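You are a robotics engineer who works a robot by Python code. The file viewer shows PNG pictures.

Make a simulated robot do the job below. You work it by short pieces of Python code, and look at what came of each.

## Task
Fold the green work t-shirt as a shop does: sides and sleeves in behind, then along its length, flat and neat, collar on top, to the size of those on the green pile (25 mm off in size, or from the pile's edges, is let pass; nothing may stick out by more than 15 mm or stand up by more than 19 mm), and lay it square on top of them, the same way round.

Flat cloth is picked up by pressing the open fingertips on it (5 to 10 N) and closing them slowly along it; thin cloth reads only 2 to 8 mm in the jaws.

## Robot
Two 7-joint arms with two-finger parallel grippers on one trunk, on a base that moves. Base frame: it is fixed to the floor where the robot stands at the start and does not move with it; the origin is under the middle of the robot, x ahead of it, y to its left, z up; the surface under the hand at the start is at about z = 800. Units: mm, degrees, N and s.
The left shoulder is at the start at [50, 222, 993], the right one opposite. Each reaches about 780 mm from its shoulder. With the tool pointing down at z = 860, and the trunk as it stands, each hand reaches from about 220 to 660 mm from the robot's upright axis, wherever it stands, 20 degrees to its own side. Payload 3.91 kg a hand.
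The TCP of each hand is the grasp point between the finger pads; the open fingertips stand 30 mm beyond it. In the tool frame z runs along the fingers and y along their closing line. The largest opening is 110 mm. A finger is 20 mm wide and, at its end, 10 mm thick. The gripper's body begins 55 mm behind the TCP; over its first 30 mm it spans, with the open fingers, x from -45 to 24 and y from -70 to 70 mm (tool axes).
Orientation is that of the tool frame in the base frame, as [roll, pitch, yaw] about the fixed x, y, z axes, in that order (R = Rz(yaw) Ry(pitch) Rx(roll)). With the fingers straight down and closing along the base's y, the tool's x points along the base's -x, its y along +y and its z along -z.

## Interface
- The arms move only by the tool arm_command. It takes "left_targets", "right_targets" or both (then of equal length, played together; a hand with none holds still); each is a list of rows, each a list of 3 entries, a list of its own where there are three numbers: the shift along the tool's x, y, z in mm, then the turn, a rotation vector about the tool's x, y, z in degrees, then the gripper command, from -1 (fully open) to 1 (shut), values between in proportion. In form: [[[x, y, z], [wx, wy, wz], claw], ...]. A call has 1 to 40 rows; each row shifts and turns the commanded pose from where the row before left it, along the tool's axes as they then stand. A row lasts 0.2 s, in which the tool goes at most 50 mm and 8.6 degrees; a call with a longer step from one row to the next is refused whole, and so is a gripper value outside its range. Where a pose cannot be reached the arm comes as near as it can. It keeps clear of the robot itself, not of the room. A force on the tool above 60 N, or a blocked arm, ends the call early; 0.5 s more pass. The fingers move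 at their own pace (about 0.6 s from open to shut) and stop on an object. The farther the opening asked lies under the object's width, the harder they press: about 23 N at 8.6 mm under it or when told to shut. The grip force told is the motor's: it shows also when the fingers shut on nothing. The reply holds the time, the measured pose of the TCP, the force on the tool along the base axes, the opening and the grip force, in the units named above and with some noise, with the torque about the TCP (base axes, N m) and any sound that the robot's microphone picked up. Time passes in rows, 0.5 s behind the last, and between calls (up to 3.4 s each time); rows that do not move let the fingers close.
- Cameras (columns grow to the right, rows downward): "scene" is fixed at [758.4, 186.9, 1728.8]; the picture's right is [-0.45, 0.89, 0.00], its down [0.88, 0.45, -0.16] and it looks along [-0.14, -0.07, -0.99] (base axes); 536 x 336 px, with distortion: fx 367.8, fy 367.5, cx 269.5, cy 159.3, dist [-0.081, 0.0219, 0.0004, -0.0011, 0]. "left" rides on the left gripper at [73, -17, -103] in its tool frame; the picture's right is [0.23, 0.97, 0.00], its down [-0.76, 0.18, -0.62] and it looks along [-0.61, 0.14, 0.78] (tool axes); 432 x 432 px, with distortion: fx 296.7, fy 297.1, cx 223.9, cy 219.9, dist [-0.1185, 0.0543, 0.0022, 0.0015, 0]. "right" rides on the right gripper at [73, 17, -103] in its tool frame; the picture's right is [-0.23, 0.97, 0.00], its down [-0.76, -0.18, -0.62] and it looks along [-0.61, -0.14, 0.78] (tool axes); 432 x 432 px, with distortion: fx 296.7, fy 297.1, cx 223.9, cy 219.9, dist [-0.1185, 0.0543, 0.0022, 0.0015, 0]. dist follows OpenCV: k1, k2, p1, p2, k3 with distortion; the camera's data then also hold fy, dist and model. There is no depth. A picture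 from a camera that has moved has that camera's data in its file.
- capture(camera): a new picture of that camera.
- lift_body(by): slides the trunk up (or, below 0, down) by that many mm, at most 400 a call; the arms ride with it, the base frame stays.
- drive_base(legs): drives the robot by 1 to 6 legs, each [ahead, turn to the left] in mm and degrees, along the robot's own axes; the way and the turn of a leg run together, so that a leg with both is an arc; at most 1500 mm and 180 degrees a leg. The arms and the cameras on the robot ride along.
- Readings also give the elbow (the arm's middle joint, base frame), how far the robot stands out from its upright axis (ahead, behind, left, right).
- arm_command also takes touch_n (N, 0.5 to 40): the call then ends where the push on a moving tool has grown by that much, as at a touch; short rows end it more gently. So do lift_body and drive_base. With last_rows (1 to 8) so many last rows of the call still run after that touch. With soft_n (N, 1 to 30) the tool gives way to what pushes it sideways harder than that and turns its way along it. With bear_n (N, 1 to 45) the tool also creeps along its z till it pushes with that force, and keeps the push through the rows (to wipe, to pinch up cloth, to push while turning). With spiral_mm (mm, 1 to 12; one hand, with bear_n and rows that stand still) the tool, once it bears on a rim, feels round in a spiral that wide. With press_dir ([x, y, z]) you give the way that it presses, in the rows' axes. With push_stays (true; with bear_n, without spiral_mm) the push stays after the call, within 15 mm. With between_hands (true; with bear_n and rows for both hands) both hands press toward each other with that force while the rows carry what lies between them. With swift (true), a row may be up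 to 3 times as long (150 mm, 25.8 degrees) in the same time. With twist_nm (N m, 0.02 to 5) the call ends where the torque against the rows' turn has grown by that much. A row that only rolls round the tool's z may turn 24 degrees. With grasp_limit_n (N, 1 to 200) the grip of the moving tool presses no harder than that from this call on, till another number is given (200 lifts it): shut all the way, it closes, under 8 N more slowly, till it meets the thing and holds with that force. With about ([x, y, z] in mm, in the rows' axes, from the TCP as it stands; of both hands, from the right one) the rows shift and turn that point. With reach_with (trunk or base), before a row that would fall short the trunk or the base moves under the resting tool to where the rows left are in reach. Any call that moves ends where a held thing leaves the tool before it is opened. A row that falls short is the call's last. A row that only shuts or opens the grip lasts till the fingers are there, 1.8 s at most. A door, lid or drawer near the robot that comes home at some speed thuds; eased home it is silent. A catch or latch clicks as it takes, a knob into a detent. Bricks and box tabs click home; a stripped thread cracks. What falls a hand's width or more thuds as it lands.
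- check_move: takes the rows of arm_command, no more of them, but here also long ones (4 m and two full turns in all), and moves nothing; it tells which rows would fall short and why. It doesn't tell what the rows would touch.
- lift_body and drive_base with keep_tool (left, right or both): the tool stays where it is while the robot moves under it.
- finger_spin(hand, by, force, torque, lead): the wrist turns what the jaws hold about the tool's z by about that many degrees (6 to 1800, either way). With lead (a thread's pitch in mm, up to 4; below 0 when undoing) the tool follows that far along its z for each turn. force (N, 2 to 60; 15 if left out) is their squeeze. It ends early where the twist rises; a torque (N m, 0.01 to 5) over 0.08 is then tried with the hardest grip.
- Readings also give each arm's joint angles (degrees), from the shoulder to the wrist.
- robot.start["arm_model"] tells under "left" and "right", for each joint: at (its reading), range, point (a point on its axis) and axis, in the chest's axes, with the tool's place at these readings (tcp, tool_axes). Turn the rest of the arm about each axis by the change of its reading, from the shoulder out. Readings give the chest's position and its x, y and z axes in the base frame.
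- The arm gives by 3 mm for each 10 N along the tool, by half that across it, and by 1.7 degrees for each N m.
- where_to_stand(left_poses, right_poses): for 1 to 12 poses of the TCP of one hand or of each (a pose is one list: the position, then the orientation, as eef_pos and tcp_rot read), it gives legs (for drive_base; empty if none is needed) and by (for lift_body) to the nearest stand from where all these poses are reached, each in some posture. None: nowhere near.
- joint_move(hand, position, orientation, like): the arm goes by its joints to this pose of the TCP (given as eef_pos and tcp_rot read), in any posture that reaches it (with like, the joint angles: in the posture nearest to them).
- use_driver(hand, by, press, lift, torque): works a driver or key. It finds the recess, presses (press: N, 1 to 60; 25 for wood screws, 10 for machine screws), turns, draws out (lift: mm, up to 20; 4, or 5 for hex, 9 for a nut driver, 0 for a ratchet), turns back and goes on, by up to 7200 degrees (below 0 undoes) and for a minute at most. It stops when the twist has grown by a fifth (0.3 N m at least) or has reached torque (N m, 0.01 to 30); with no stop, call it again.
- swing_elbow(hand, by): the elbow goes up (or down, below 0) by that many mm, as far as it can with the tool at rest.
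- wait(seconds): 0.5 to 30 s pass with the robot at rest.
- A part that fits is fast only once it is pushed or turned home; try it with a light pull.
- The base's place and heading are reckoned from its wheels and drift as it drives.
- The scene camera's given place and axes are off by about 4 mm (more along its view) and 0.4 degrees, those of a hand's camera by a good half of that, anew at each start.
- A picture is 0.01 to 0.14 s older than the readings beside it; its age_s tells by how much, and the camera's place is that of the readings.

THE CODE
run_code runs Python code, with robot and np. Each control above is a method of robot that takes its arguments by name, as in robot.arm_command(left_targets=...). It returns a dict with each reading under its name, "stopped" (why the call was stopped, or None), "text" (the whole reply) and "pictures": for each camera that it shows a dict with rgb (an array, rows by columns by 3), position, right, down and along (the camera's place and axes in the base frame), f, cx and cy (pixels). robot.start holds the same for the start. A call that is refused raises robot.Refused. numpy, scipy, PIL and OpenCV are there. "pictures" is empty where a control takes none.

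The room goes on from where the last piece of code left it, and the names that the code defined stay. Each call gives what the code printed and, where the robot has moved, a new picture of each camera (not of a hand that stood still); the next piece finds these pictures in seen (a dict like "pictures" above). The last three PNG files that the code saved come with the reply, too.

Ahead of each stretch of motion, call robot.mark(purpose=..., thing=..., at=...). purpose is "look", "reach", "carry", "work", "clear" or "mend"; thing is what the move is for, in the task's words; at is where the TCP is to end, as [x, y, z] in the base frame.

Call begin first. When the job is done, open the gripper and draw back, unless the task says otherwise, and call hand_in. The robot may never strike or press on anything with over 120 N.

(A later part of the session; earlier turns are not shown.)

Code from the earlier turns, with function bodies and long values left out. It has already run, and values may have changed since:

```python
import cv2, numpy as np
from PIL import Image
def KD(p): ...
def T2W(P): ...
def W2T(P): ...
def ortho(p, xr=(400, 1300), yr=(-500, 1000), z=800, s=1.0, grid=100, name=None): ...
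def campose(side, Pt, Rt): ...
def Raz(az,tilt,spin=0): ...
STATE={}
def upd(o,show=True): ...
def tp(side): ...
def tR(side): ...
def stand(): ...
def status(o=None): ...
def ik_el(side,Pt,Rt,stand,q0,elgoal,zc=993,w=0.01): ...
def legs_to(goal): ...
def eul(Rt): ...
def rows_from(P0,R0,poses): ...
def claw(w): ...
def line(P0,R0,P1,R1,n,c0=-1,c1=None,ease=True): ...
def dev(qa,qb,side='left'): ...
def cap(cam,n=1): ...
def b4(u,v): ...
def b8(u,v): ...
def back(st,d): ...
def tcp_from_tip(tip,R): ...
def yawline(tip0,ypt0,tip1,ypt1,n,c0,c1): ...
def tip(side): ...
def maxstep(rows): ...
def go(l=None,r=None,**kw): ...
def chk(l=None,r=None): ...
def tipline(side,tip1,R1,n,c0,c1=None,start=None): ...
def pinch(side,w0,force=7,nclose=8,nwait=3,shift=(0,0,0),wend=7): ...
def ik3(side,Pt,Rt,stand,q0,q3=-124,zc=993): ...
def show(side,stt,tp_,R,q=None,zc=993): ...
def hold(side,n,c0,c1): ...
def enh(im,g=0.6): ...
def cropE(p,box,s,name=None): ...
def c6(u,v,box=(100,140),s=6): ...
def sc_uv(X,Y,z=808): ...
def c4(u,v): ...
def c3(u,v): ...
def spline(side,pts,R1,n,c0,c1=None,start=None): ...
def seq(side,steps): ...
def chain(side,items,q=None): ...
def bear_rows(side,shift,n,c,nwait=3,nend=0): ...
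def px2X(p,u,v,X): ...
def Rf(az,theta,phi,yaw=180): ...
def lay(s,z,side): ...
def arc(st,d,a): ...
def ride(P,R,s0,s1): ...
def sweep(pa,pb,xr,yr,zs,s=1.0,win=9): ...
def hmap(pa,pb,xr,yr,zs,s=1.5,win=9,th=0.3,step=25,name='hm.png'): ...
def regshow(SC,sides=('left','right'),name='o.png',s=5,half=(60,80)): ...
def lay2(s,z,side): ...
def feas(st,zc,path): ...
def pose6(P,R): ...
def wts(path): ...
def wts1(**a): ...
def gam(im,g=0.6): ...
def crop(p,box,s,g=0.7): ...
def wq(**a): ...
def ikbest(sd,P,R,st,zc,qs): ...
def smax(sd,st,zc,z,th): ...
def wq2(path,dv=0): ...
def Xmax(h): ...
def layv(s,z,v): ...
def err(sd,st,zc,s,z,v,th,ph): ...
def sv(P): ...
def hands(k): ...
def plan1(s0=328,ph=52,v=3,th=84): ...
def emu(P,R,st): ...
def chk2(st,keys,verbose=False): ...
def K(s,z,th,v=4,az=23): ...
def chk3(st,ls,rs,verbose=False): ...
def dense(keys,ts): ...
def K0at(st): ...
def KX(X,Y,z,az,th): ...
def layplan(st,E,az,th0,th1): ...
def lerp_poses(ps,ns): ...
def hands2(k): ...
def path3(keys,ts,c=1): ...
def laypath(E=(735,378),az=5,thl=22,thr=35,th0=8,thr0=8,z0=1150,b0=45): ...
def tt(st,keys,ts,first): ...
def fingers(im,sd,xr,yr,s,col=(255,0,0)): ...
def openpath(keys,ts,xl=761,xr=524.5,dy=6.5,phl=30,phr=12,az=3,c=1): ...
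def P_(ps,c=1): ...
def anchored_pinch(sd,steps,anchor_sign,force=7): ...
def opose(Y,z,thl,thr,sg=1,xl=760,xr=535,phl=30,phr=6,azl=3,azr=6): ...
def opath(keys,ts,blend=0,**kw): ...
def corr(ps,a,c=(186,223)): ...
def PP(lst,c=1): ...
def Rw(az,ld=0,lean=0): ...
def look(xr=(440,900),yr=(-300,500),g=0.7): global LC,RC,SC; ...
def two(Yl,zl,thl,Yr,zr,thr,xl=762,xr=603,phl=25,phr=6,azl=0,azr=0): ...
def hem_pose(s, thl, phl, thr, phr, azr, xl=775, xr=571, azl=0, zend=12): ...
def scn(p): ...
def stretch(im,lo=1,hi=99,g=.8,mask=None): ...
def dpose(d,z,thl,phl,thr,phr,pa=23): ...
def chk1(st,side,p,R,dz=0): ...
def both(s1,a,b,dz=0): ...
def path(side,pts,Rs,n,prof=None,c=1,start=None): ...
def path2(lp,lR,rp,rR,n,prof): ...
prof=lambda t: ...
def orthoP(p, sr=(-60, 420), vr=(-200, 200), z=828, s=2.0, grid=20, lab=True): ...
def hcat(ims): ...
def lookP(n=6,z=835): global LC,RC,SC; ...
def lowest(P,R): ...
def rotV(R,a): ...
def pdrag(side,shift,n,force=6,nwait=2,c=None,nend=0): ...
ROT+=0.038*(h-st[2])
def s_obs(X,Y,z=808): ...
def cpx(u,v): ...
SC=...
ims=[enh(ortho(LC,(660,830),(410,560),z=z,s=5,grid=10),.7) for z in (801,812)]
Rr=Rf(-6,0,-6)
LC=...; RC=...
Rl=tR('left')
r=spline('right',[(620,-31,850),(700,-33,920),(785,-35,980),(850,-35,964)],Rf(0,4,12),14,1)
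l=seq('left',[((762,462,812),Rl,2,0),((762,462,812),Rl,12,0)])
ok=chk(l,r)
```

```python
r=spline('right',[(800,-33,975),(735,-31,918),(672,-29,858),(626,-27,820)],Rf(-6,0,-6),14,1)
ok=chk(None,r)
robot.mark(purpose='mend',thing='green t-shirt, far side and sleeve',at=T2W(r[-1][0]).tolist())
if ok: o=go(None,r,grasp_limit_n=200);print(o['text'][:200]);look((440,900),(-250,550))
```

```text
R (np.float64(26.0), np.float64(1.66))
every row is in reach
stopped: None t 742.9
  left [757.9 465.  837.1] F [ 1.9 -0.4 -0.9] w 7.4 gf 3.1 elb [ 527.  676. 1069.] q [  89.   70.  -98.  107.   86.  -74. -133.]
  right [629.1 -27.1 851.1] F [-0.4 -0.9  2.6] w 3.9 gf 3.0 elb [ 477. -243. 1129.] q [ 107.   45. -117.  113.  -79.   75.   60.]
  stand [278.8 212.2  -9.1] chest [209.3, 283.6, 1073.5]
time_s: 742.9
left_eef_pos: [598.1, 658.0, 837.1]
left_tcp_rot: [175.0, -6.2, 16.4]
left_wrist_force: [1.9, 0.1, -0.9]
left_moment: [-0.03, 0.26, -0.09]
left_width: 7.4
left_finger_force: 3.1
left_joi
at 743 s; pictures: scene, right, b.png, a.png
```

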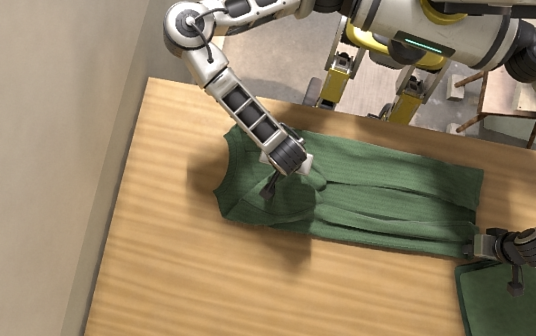

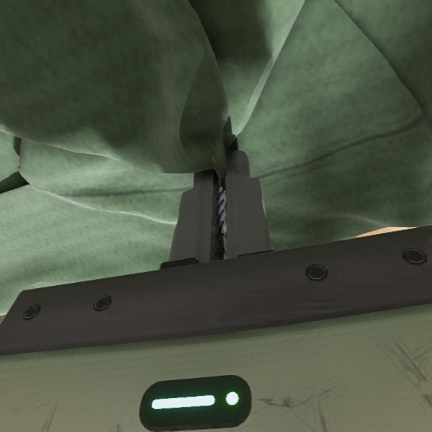

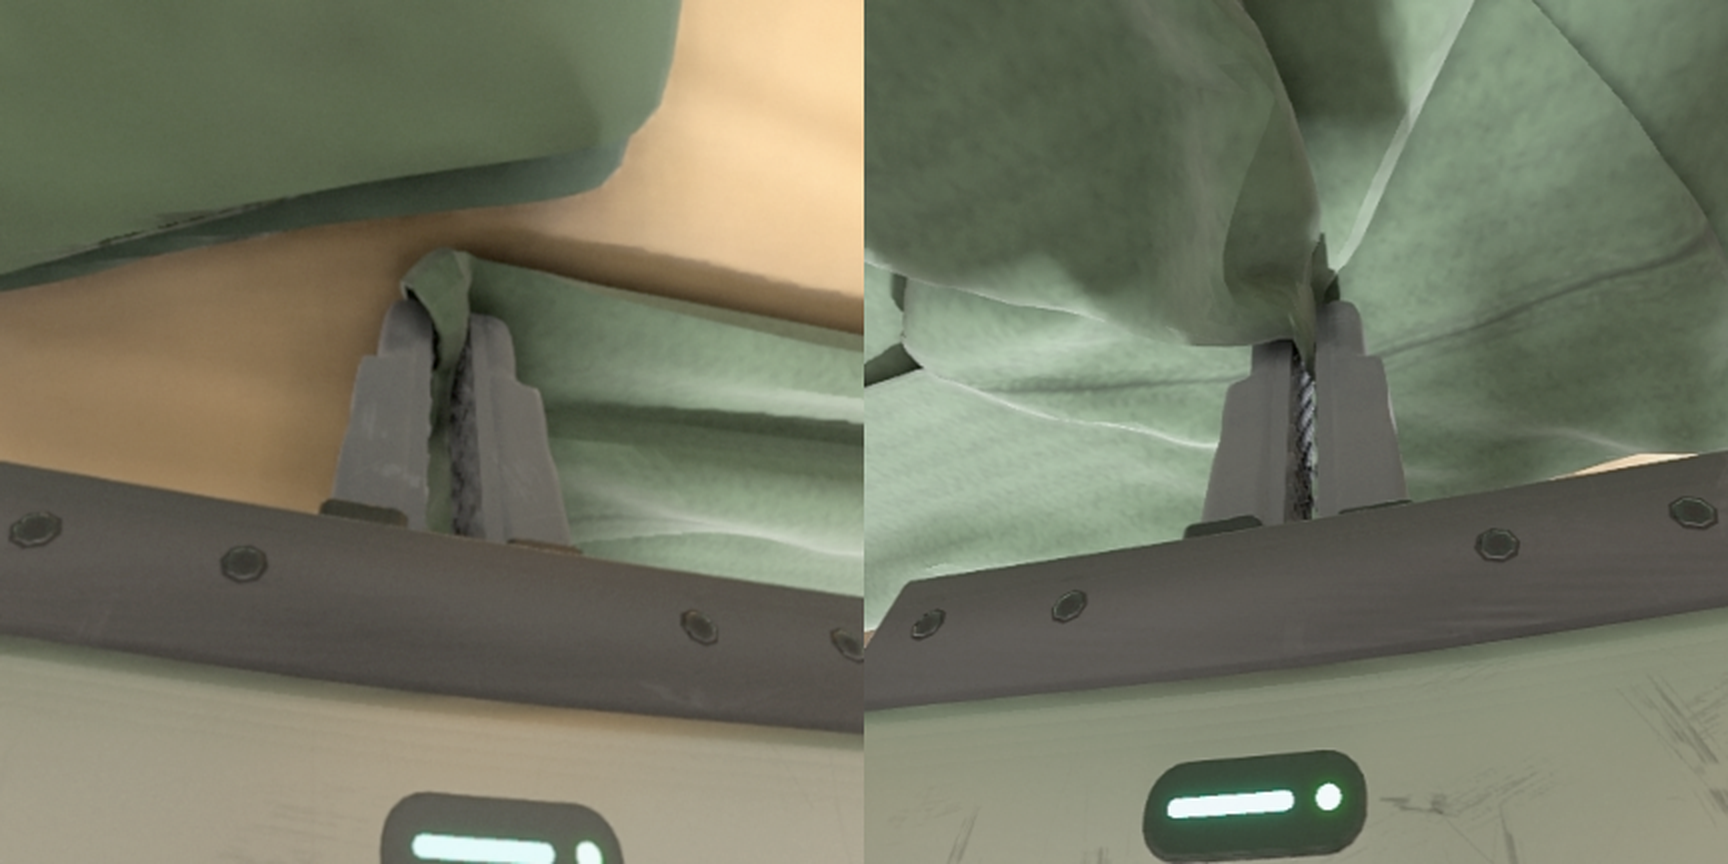

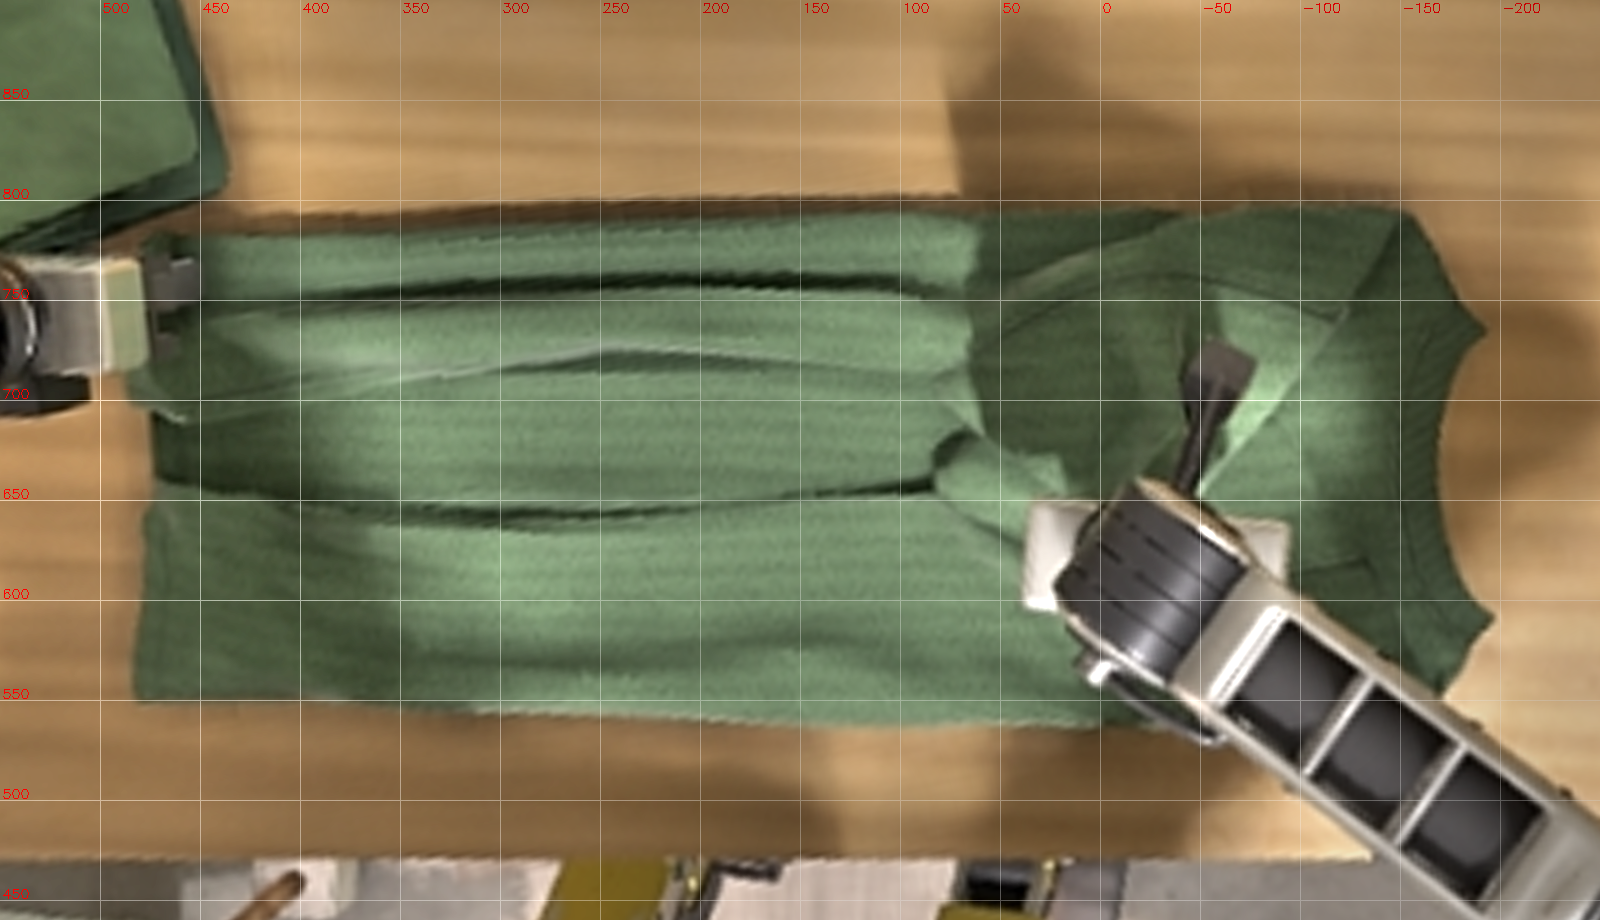

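```python
Rr=Rf(-6,0,-6)
r=seq('right',[((614,-29,814),Rr,2,0),((614,-29,814),Rr,2,22),((608,-28,858),Rr,2,30)])
R2=Rf(0,14,-14)
r+=spline('right',[(600,60,890),(585,300,895),(572,440,868)],R2,13,claw(30),claw(46),start=(np.array([608,-28,858.]),Rr))
ok=chk(None,r)
print(tip('left'),W2T(np.array(STATE['left_elbow'])))
```

```text
R (np.float64(44.0), np.float64(1.62))
right hand would fall short: row 19 (row 19: joint 2 at its end (1 is at the shoulder); short by 25.0 mm and 1.0 degrees; no clear posture reaches the last pose from here; it does with the tool turned by [14.0, 5.0, -4.0] degrees about the base axes; with reach_with the robot looks for a place from which the rows are in reach)
[761.16455999 462.40527491 807.38896242] [ 527.45031245  675.67460208 1069.        ]
at 743 s; pictures: scene
```

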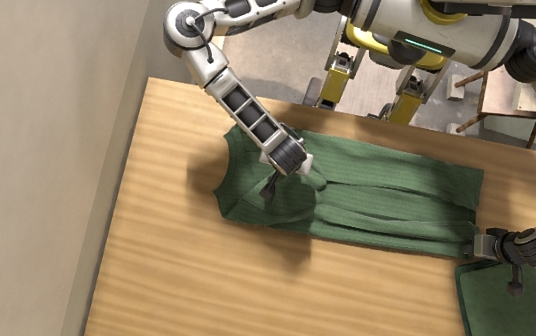

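```python
st=stand()
for h in (-9,0,5,10,15,20):
    s1=np.array([st[0],st[1],h])
    print(h,[ (az,th,ph,both(s1,(np.array([761,462,807.]),Rf(0,-5,6)),(np.array([572,466,803.]),Rf(az,th,ph)))) for az,th,ph in [(0,-4,0),(0,-4,-8),(0,-4,8),(0,3,0)]])
```

```text
-9 [(0, -4, 0, 'r109(t 2 at its e)'), (0, -4, -8, 'r111(t 2 at its e)'), (0, -4, 8, 'r109(t 2 at its e)'), (0, 3, 0, 'r87(t 2 at its e)')]
0 [(0, -4, 0, 'r64(t 2 at its e)'), (0, -4, -8, 'r65(t 2 at its e)'), (0, -4, 8, 'r65(t 2 at its e)'), (0, 3, 0, 'r40(t 2 at its e)')]
5 [(0, -4, 0, 'r38(t 2 at its e)'), (0, -4, -8, 'r38(t 2 at its e)'), (0, -4, 8, 'r39(t 2 at its e)'), (0, 3, 0, 'r11(t 2 at its e)')]
10 [(0, -4, 0, 'r9(t 2 at its e)'), (0, -4, -8, 'r8(t 2 at its e)'), (0, -4, 8, 'r14(t 2 at its e)'), (0, 3, 0, 'ok')]
15 [(0, -4, 0, 'ok'), (0, -4, -8, 'ok'), (0, -4, 8, 'ok'), (0, 3, 0, 'ok')]
20 [(0, -4, 0, 'ok'), (0, -4, -8, 'ok'), (0, -4, 8, 'ok'), (0, 3, 0, 'ok')]
at 743 s; pictures: scene
```

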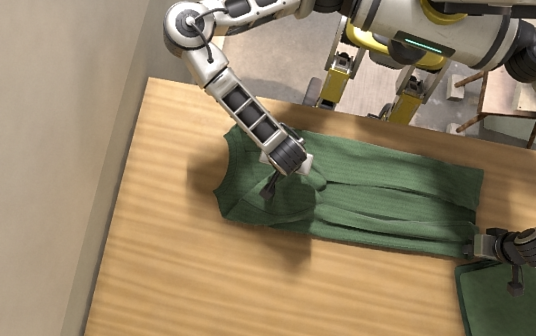

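```python
Rr=Rf(-6,0,-6)
r=seq('right',[((614,-29,814),Rr,2,0),((614,-29,814),Rr,2,22),((608,-28,858),Rr,2,30)])
r+=spline('right',[(612,60,890),(632,220,895),(640,318,880)],Rf(-22,4,-2),10,claw(30),claw(46),start=(np.array([608,-28,858.]),Rr))
ok=chk(None,r)
robot.mark(purpose='mend',thing='green t-shirt, near hem corner',at=T2W(np.array([572,466,835.])).tolist())
if ok: o=go(None,r);look((440,900),(-250,550))
```

```text
R (np.float64(42.5), np.float64(2.04))
every row is in reach
stopped: None t 746.5
  left [757.9 465.  837.1] F [ 1.6 -0.5 -0.6] w 7.4 gf 2.5 elb [ 528.  675. 1069.] q [  89.   70.  -98.  107.   86.  -74. -133.]
  right [639.9 316.2 910.5] F [-1.8 -0.5 -1.3] w 46.0 gf 0.0 elb [ 576.   28. 1164.] q [ 109.  -13. -104.   82.  -66.   71.  102.]
  stand [278.8 212.2  -9.1] chest [209.3, 283.6, 1073.5]
at 747 s; pictures: scene, right, b.png, a.png
```

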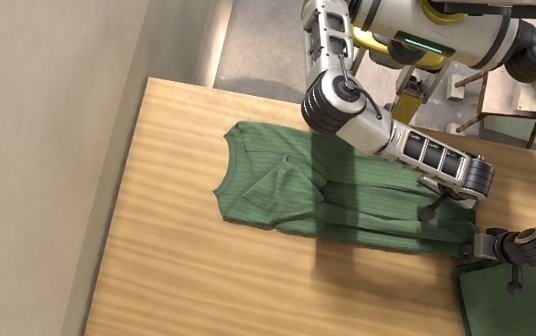

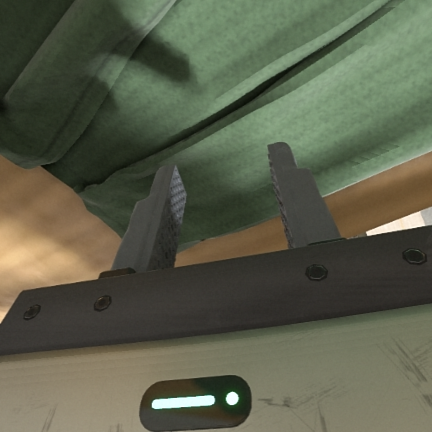

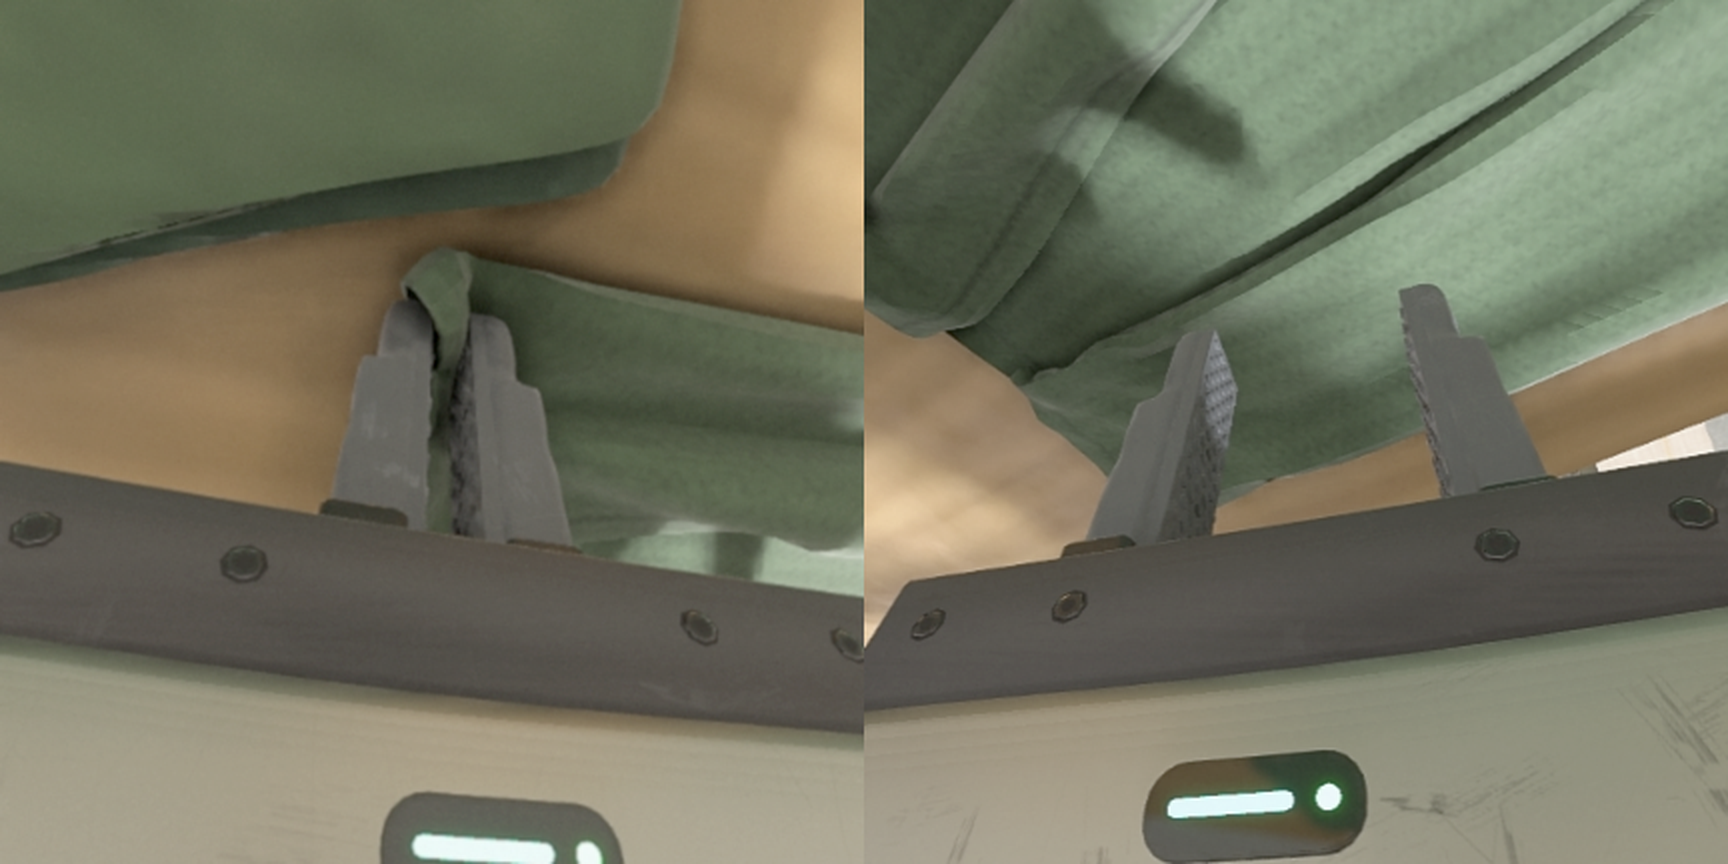

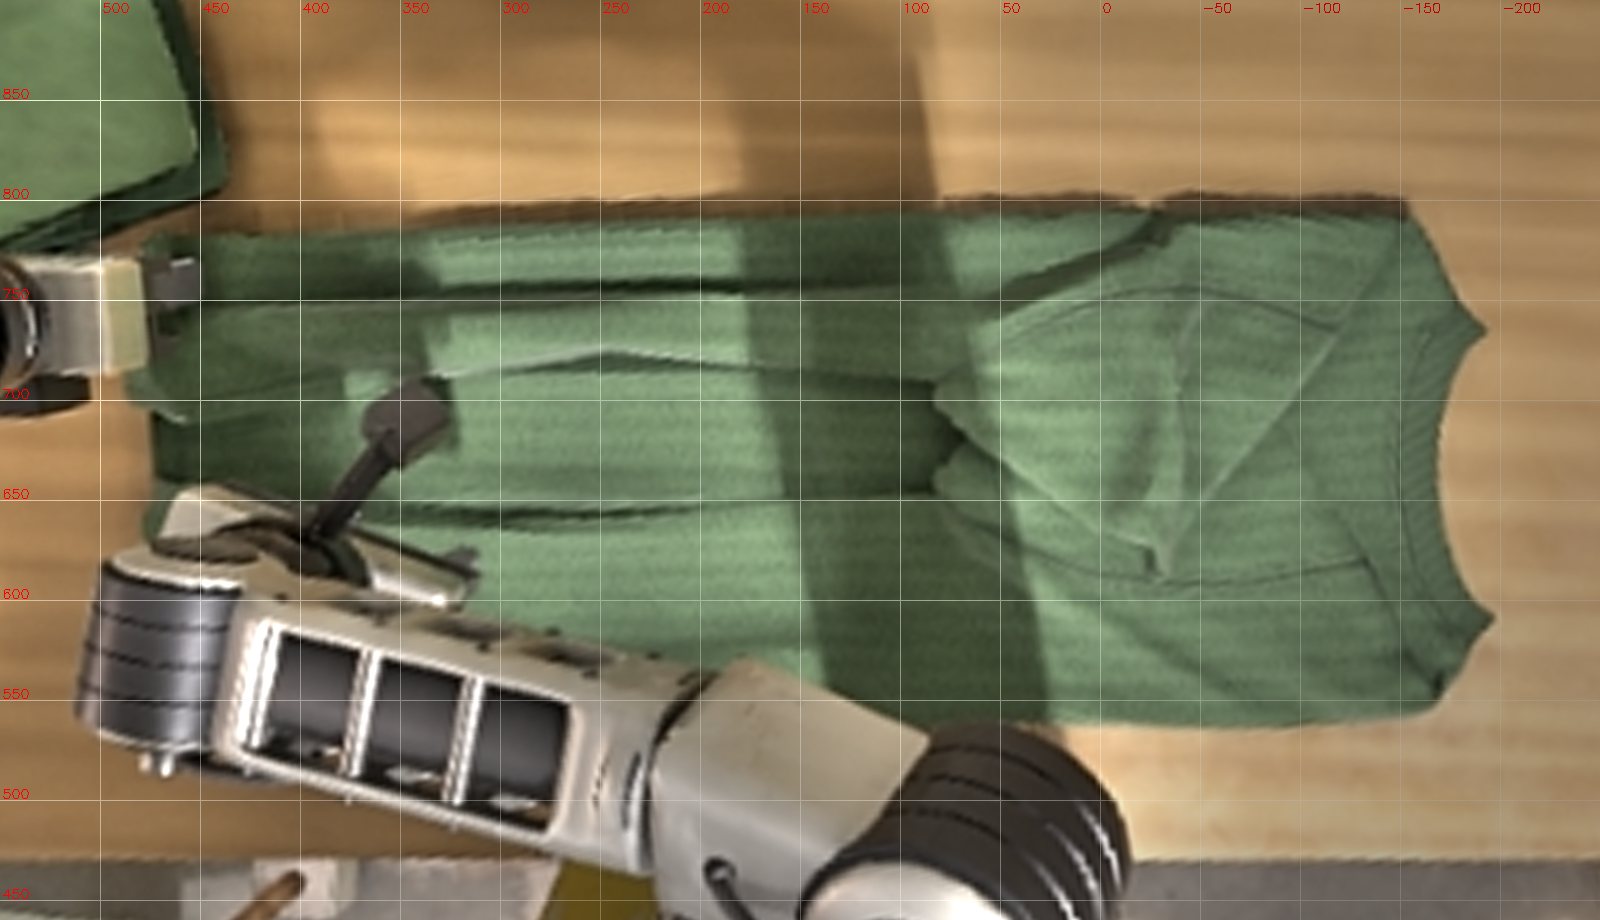

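```python
h0=stand()[2]
o=upd(robot.drive_base(legs=[[0,22]],keep_tool='left'));ROT+=0.038*(stand()[2]-h0);print(ROT,tip('left').round(1),tip('right').round(1))
look((440,900),(-250,550));regshow(SC)
ims=[enh(ortho(RC,(520,680),(390,520),z=z,s=5,grid=10),.7) for z in (802,812)]
Image.fromarray(np.hstack(ims)).save('c.png')
```

```text
stopped: None t 750.6
  left [755.  470.4 837.1] F [ 1.4 -0.3  1. ] w 7.4 gf 2.2 elb [ 494.  645. 1059.] q [  87.   33.  -95.   84.   88.  -75. -141.]
  right [572.6 446.6 911. ] F [-1.3  1.4  0.6] w 46.0 gf 0.0 elb [ 624.  156. 1164.] q [ 110.  -13. -104.   82.  -66.   71.  101.]
  stand [282.3 211.9  13.6] chest [209.3, 283.6, 1073.0]
0.9562000000000002 [758.4 468.  807.4] [571.4 448.6 881.1]
at 751 s; pictures: scene, right, left, a.png, o.png, c.png
```

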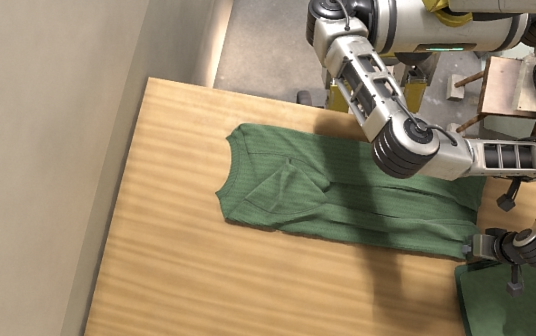

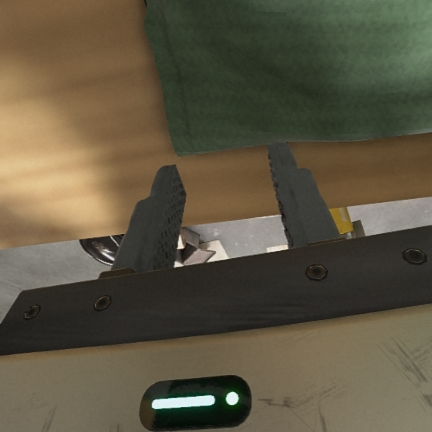

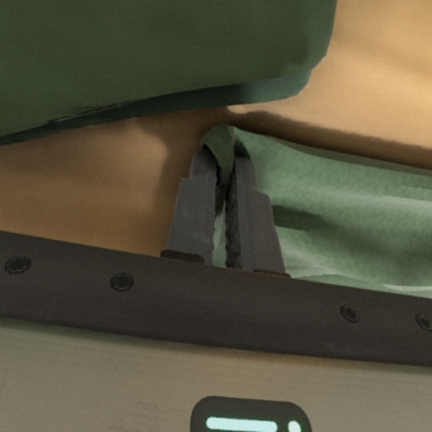

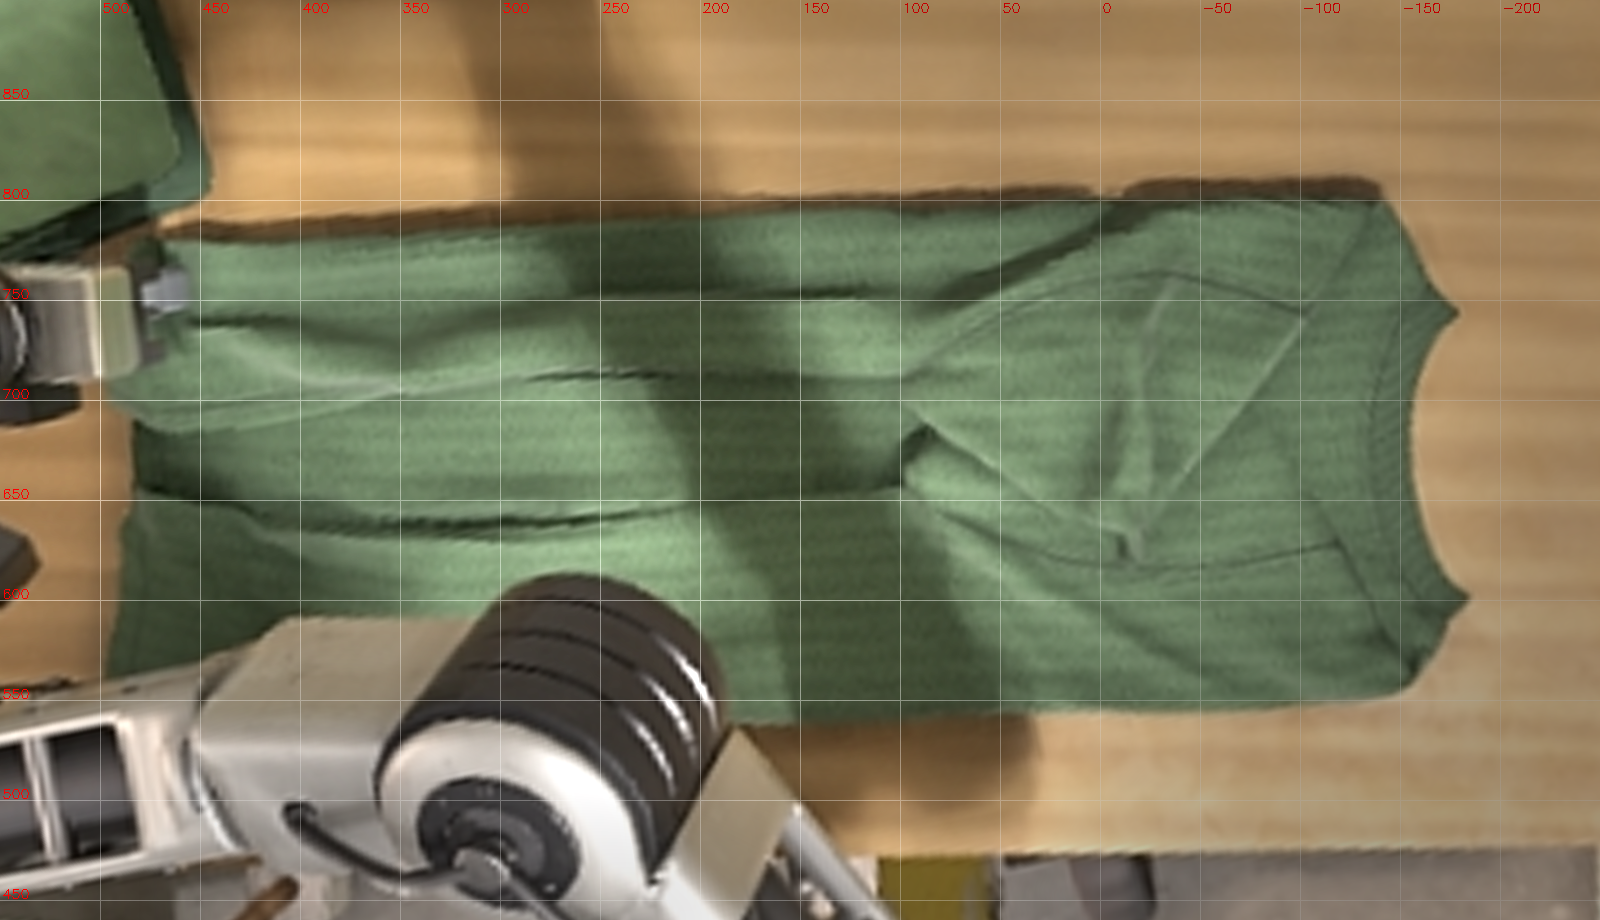

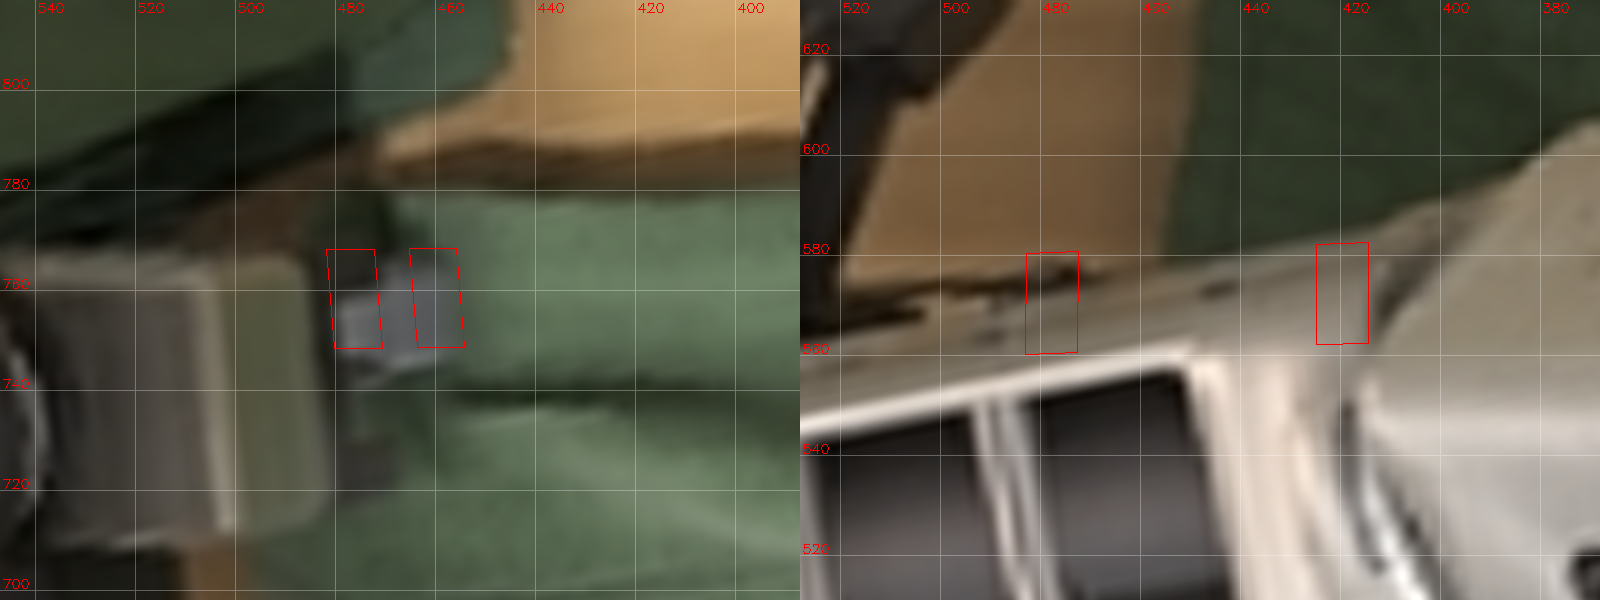

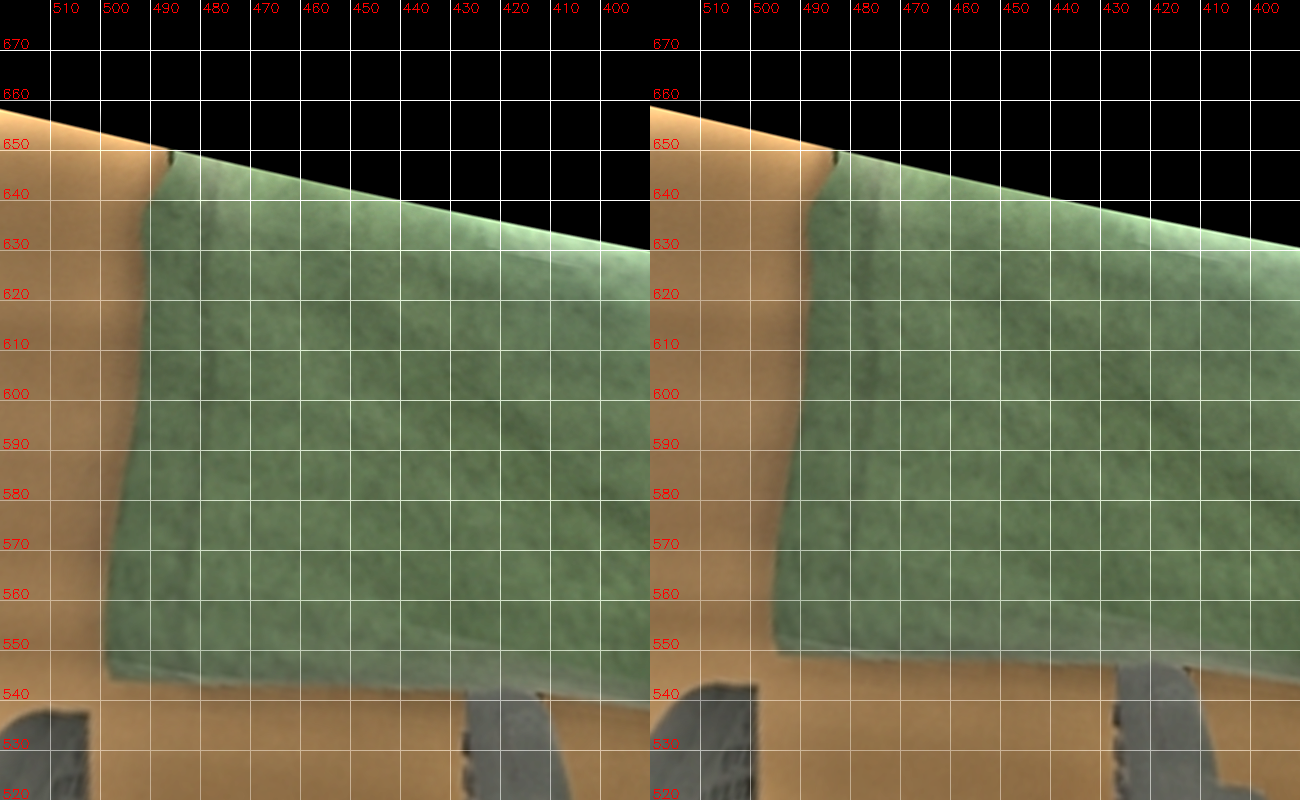

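```python
CS={'left':1,'right':1}
def _cs(side,poses): return [(p,R,(CS[side] if c>=0.9999 else c)) for p,R,c in poses]
def go(l=None,r=None,**kw):
    a={}
    if l is not None: a['left_targets']=rows_from(tp('left'),tR('left'),_cs('left',l))
    if r is not None: a['right_targets']=rows_from(tp('right'),tR('right'),_cs('right',r))
    return upd(robot.arm_command(**a,**kw))
def pinch(side,w0,force=7,nclose=8,nwait=3,shift=(0,0,0),wend=7,wf=0.3):
    R=tR(side);d=R.T@np.array([0,0,-1.]);s=R.T@np.array(shift,float)
    rows=[[[0,0,0],[0,0,0],claw(w0)] for _ in range(nwait)];wp=w0
    for i in range(nclose):
        w=max(wf,w0*(1-(i+1)/nclose));f=(max(wp,wend)-max(w,wend))/(w0-wend);wp=w
        rows.append([(s*f).round(3).tolist(),[0,0,0],claw(w)])
    rows+=[[[0,0,0],[0,0,0],claw(wf)]]*2;CS[side]=claw(wf)
    o=robot.arm_command(**{side+'_targets':rows},bear_n=force,press_dir=d.round(4).tolist());upd(o);print(tip(side).round(1));return o
Rr=Rf(0,-2,0)
r=seq('right',[((570,480,835),Rr,3,46),((570,481,809),Rr,2,46)])
ok=chk(None,r)
robot.mark(purpose='mend',thing='green t-shirt, near hem corner',at=T2W(r[-1][0]).tolist())
if ok:
    go(None,r);pinch('right',46,force=7,nclose=7,nwait=3,shift=(0,-10,0),wend=6)
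    LC=cap('left',2);RC=cap('right',2);Image.fromarray(np.hstack([gam(LC['rgb'],.7),gam(RC['rgb'],.7)])).resize((1728,864),Image.LANCZOS).save('b.png')
```

```text
R (np.float64(19.2), np.float64(2.15))
every row is in reach
stopped: None t 752.1
  left [755.  470.7 837.1] F [ 1.1 -0.6  0.2] w 7.4 gf 2.6 elb [ 494.  645. 1057.] q [  87.   33.  -95.   84.   88.  -76. -141.]
  right [570.2 482.3 838.7] F [-1.1 -0.3  2.9] w 46.0 gf 0.0 elb [ 607.  204. 1065.] q [ 89. -23. -98.  65. -87.  84. 101.]
  stand [282.3 211.9  13.6] chest [209.3, 283.6, 1071.0]
stopped: None t 754.8
  left [754.8 470.5 837.3] F [ 1.  -0.6  0. ] w 7.4 gf 2.0 elb [ 494.  645. 1057.] q [  87.   33.  -95.   84.   88.  -76. -141.]
  right [570.1 472.8 834. ] F [0.7 1.5 6.9] w 2.7 gf 22.3 elb [ 613.  197. 1065.] q [ 89. -22. -99.  68. -87.  84. 103.]
  stand [282.3 211.9  13.6] chest [209.1, 283.3, 1071.2]
[570.1 471.8 804. ]
at 755 s; pictures: scene, right, b.png
```

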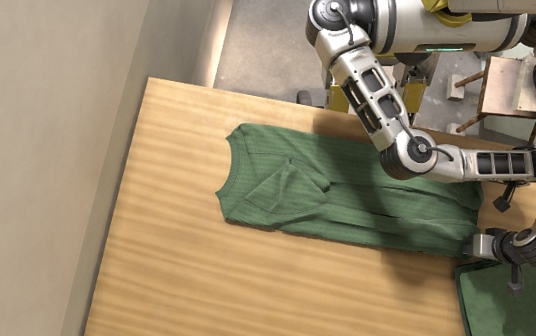

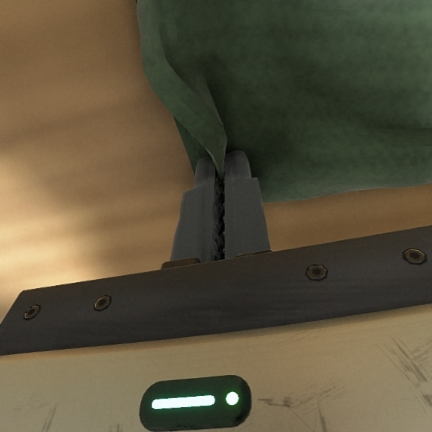

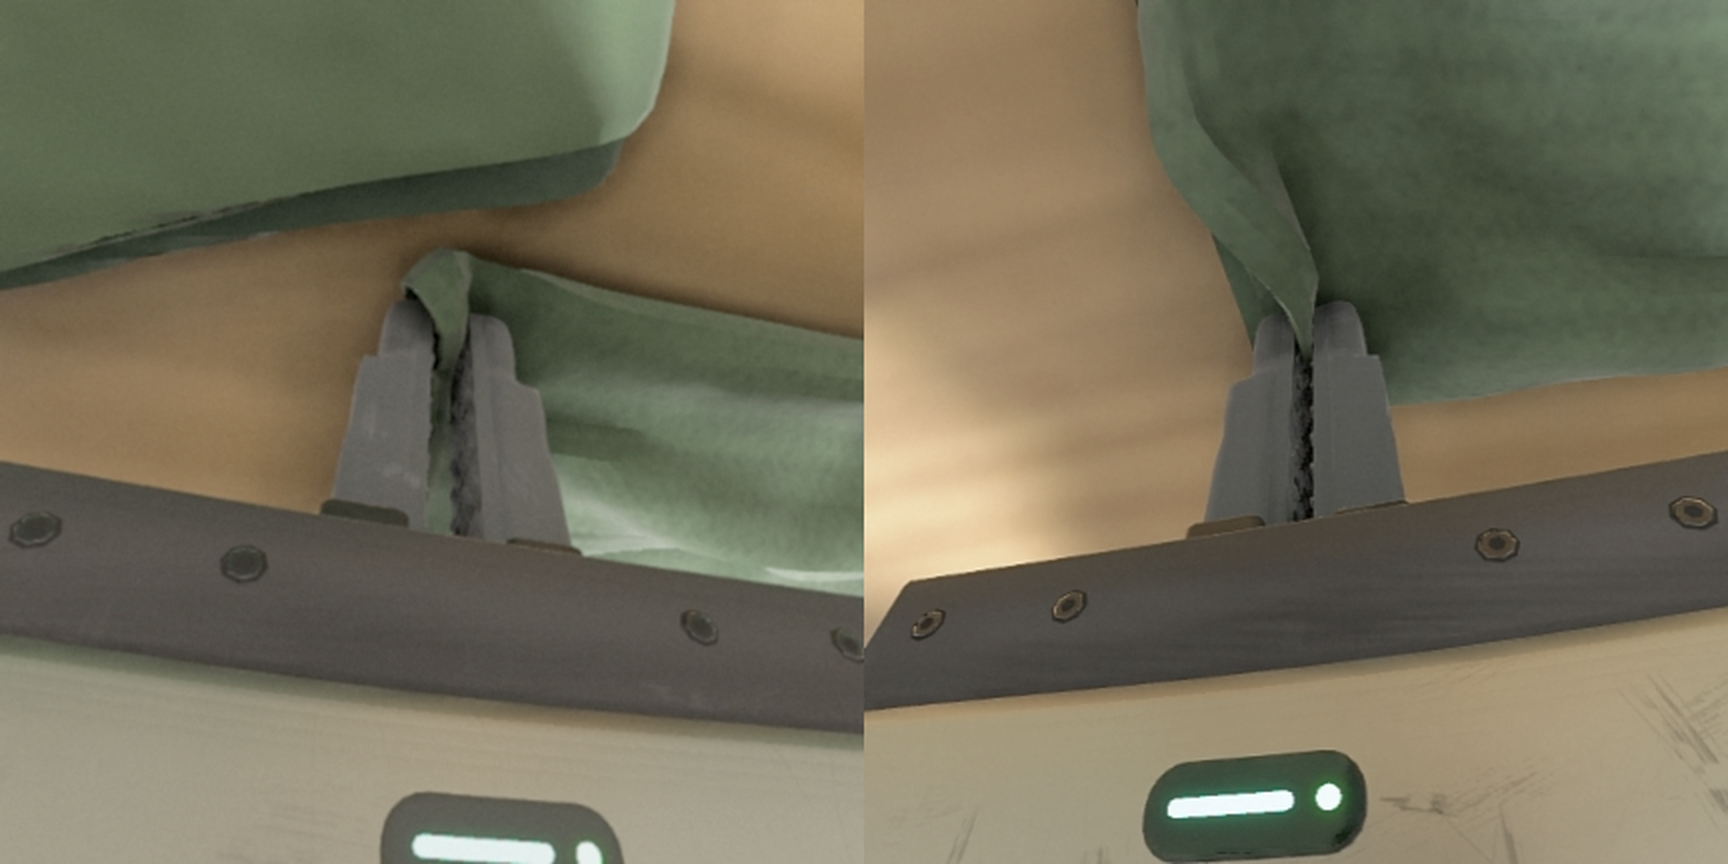

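```python
Rl=tR('left');t=tip('left');t[2]=804.5;P=tcp_from_tip(t,Rl)
CS['left']=claw(0.3)
l=[(P,Rl,claw(11)),(P,Rl,claw(5)),(P,Rl,1)]
robot.mark(purpose='mend',thing='green t-shirt, far hem corner',at=T2W(P).tolist())
o=go(l,None)
LC=cap('left',2);Image.fromarray(gam(LC['rgb'],.7)).resize((864,864),Image.LANCZOS).save('b.png')
st=stand()
for h in (13,0,-10,-20,-30,-40,-46):
    s1=np.array([st[0],st[1],h]);out=[]
    for Y,z,th in [(400,875,-10),(300,975,0),(160,1100,0),(0,975,-10),(-130,830,-20)]:
        out.append(both(s1,(np.array([770,Y,z+0.]),Rf(0,th,8)),(np.array([560,Y,z+0.]),Rf(0,th,-4))))
    print(h,Xmax(h).round(),out)
```

```text
stopped: stopped in row 2 (left hand): the held thing left the tool; the commanded pose is now the measured one t 756.1
  left [754.6 470.  835.6] F [ 1.5 -0.6  1.3] w 5.5 gf 2.1 elb [ 494.  645. 1057.] q [  87.   33.  -95.   84.   88.  -76. -141.]
  right [570.1 472.8 834.7] F [ 0.7 -0.2  1.5] w 2.7 gf 21.1 elb [ 612.  197. 1065.] q [ 89. -22. -99.  68. -87.  84. 103.]
  stand [282.3 211.9  13.6] chest [209.2, 283.5, 1071.1]
13 325.0 ['ok', 'ok', 'l31(t 2 at its e)', 'l112(t 2 at its e)', 'l208(t 2 at its e) r168(t 4 at its e)']
0 360.0 ['r54(t 2 at its e)', 'ok', 'ok', 'l25(t 2 at its e)', 'l125(t 2 at its e)']
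-10 333.0 ['r110(t 2 at its e)', 'ok', 'ok', 'ok', 'l55(t 2 at its e)']
-20 309.0 ['r164(t 2 at its e)', 'ok', 'ok', 'ok', 'ok']
-30 290.0 ['r219(t 2 at its e)', 'r122(t 2 at its e)', 'ok', 'ok', 'ok']
-40 277.0 ['r274(t 2 at its e)', 'r198(t 2 at its e)', 'ok', 'ok', 'ok']
-46 271.0 ['r306(t 2 at its e)', 'r230(t 2 at its e)', 'ok', 'ok', 'ok']
at 756 s; pictures: scene, b.png
```

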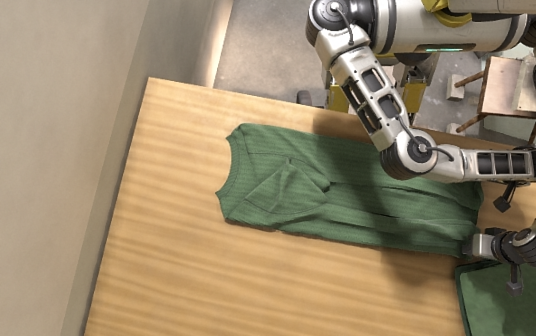

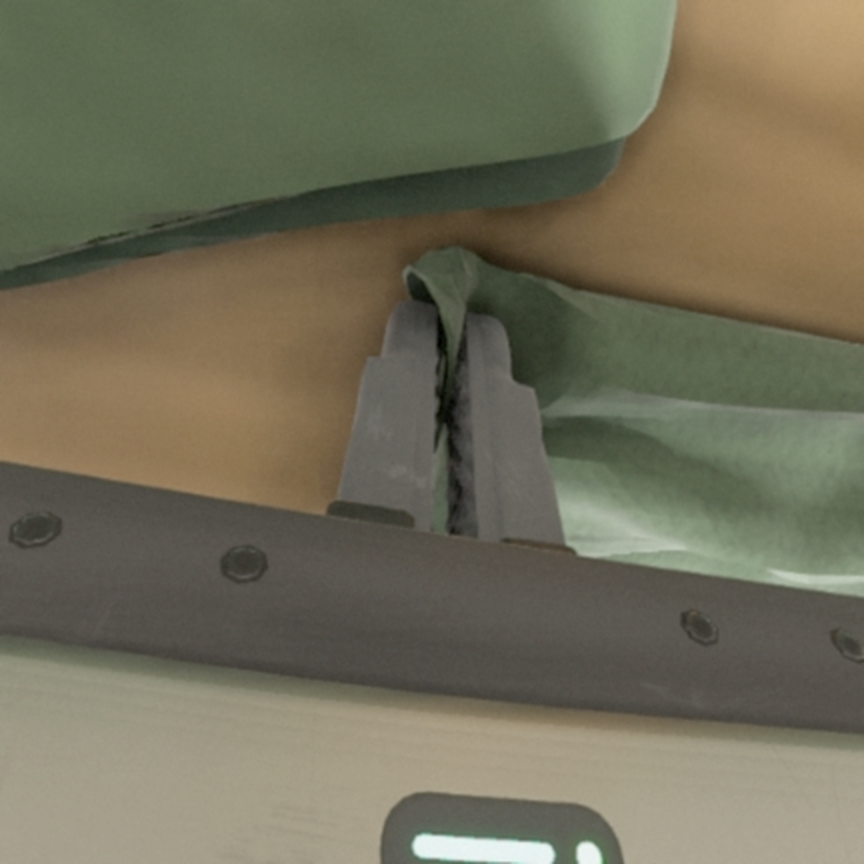

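```python
l=[(tp('left'),tR('left'),1)]*2;r=[(tp('right'),tR('right'),1)]*2
l+=spline('left',[(759,452,835),(763,390,898)],Rf(0,-4,6),6,1)
r+=spline('right',[(569,456,835),(564,392,898)],Rf(0,4,-2),6,1)
ok=chk(l,r)
robot.mark(purpose='mend',thing='green t-shirt, hem',at=T2W(l[-1][0]).tolist())
if ok: o=go(l,r);look((440,900),(-250,550))
```

```text
L (np.float64(23.9), np.float64(0.23))
R (np.float64(24.8), np.float64(1.26))
every row is in reach
stopped: None t 758.4
  left [759.7 392.3 927.1] F [0.8 0.5 0. ] w 3.9 gf 22.8 elb [ 528.  601. 1102.] q [  96.   22.  -91.   82.   94.  -85. -133.]
  right [565.  389.6 927.5] F [-0.1  0.8 -0.1] w 2.7 gf 21.9 elb [ 662.  101. 1114.] q [ 98.  -1. -89.  98. -82.  86. 112.]
  stand [282.3 211.9  13.6] chest [209.3, 283.9, 1072.0]
at 759 s; pictures: scene, right, left, b.png, a.png
```

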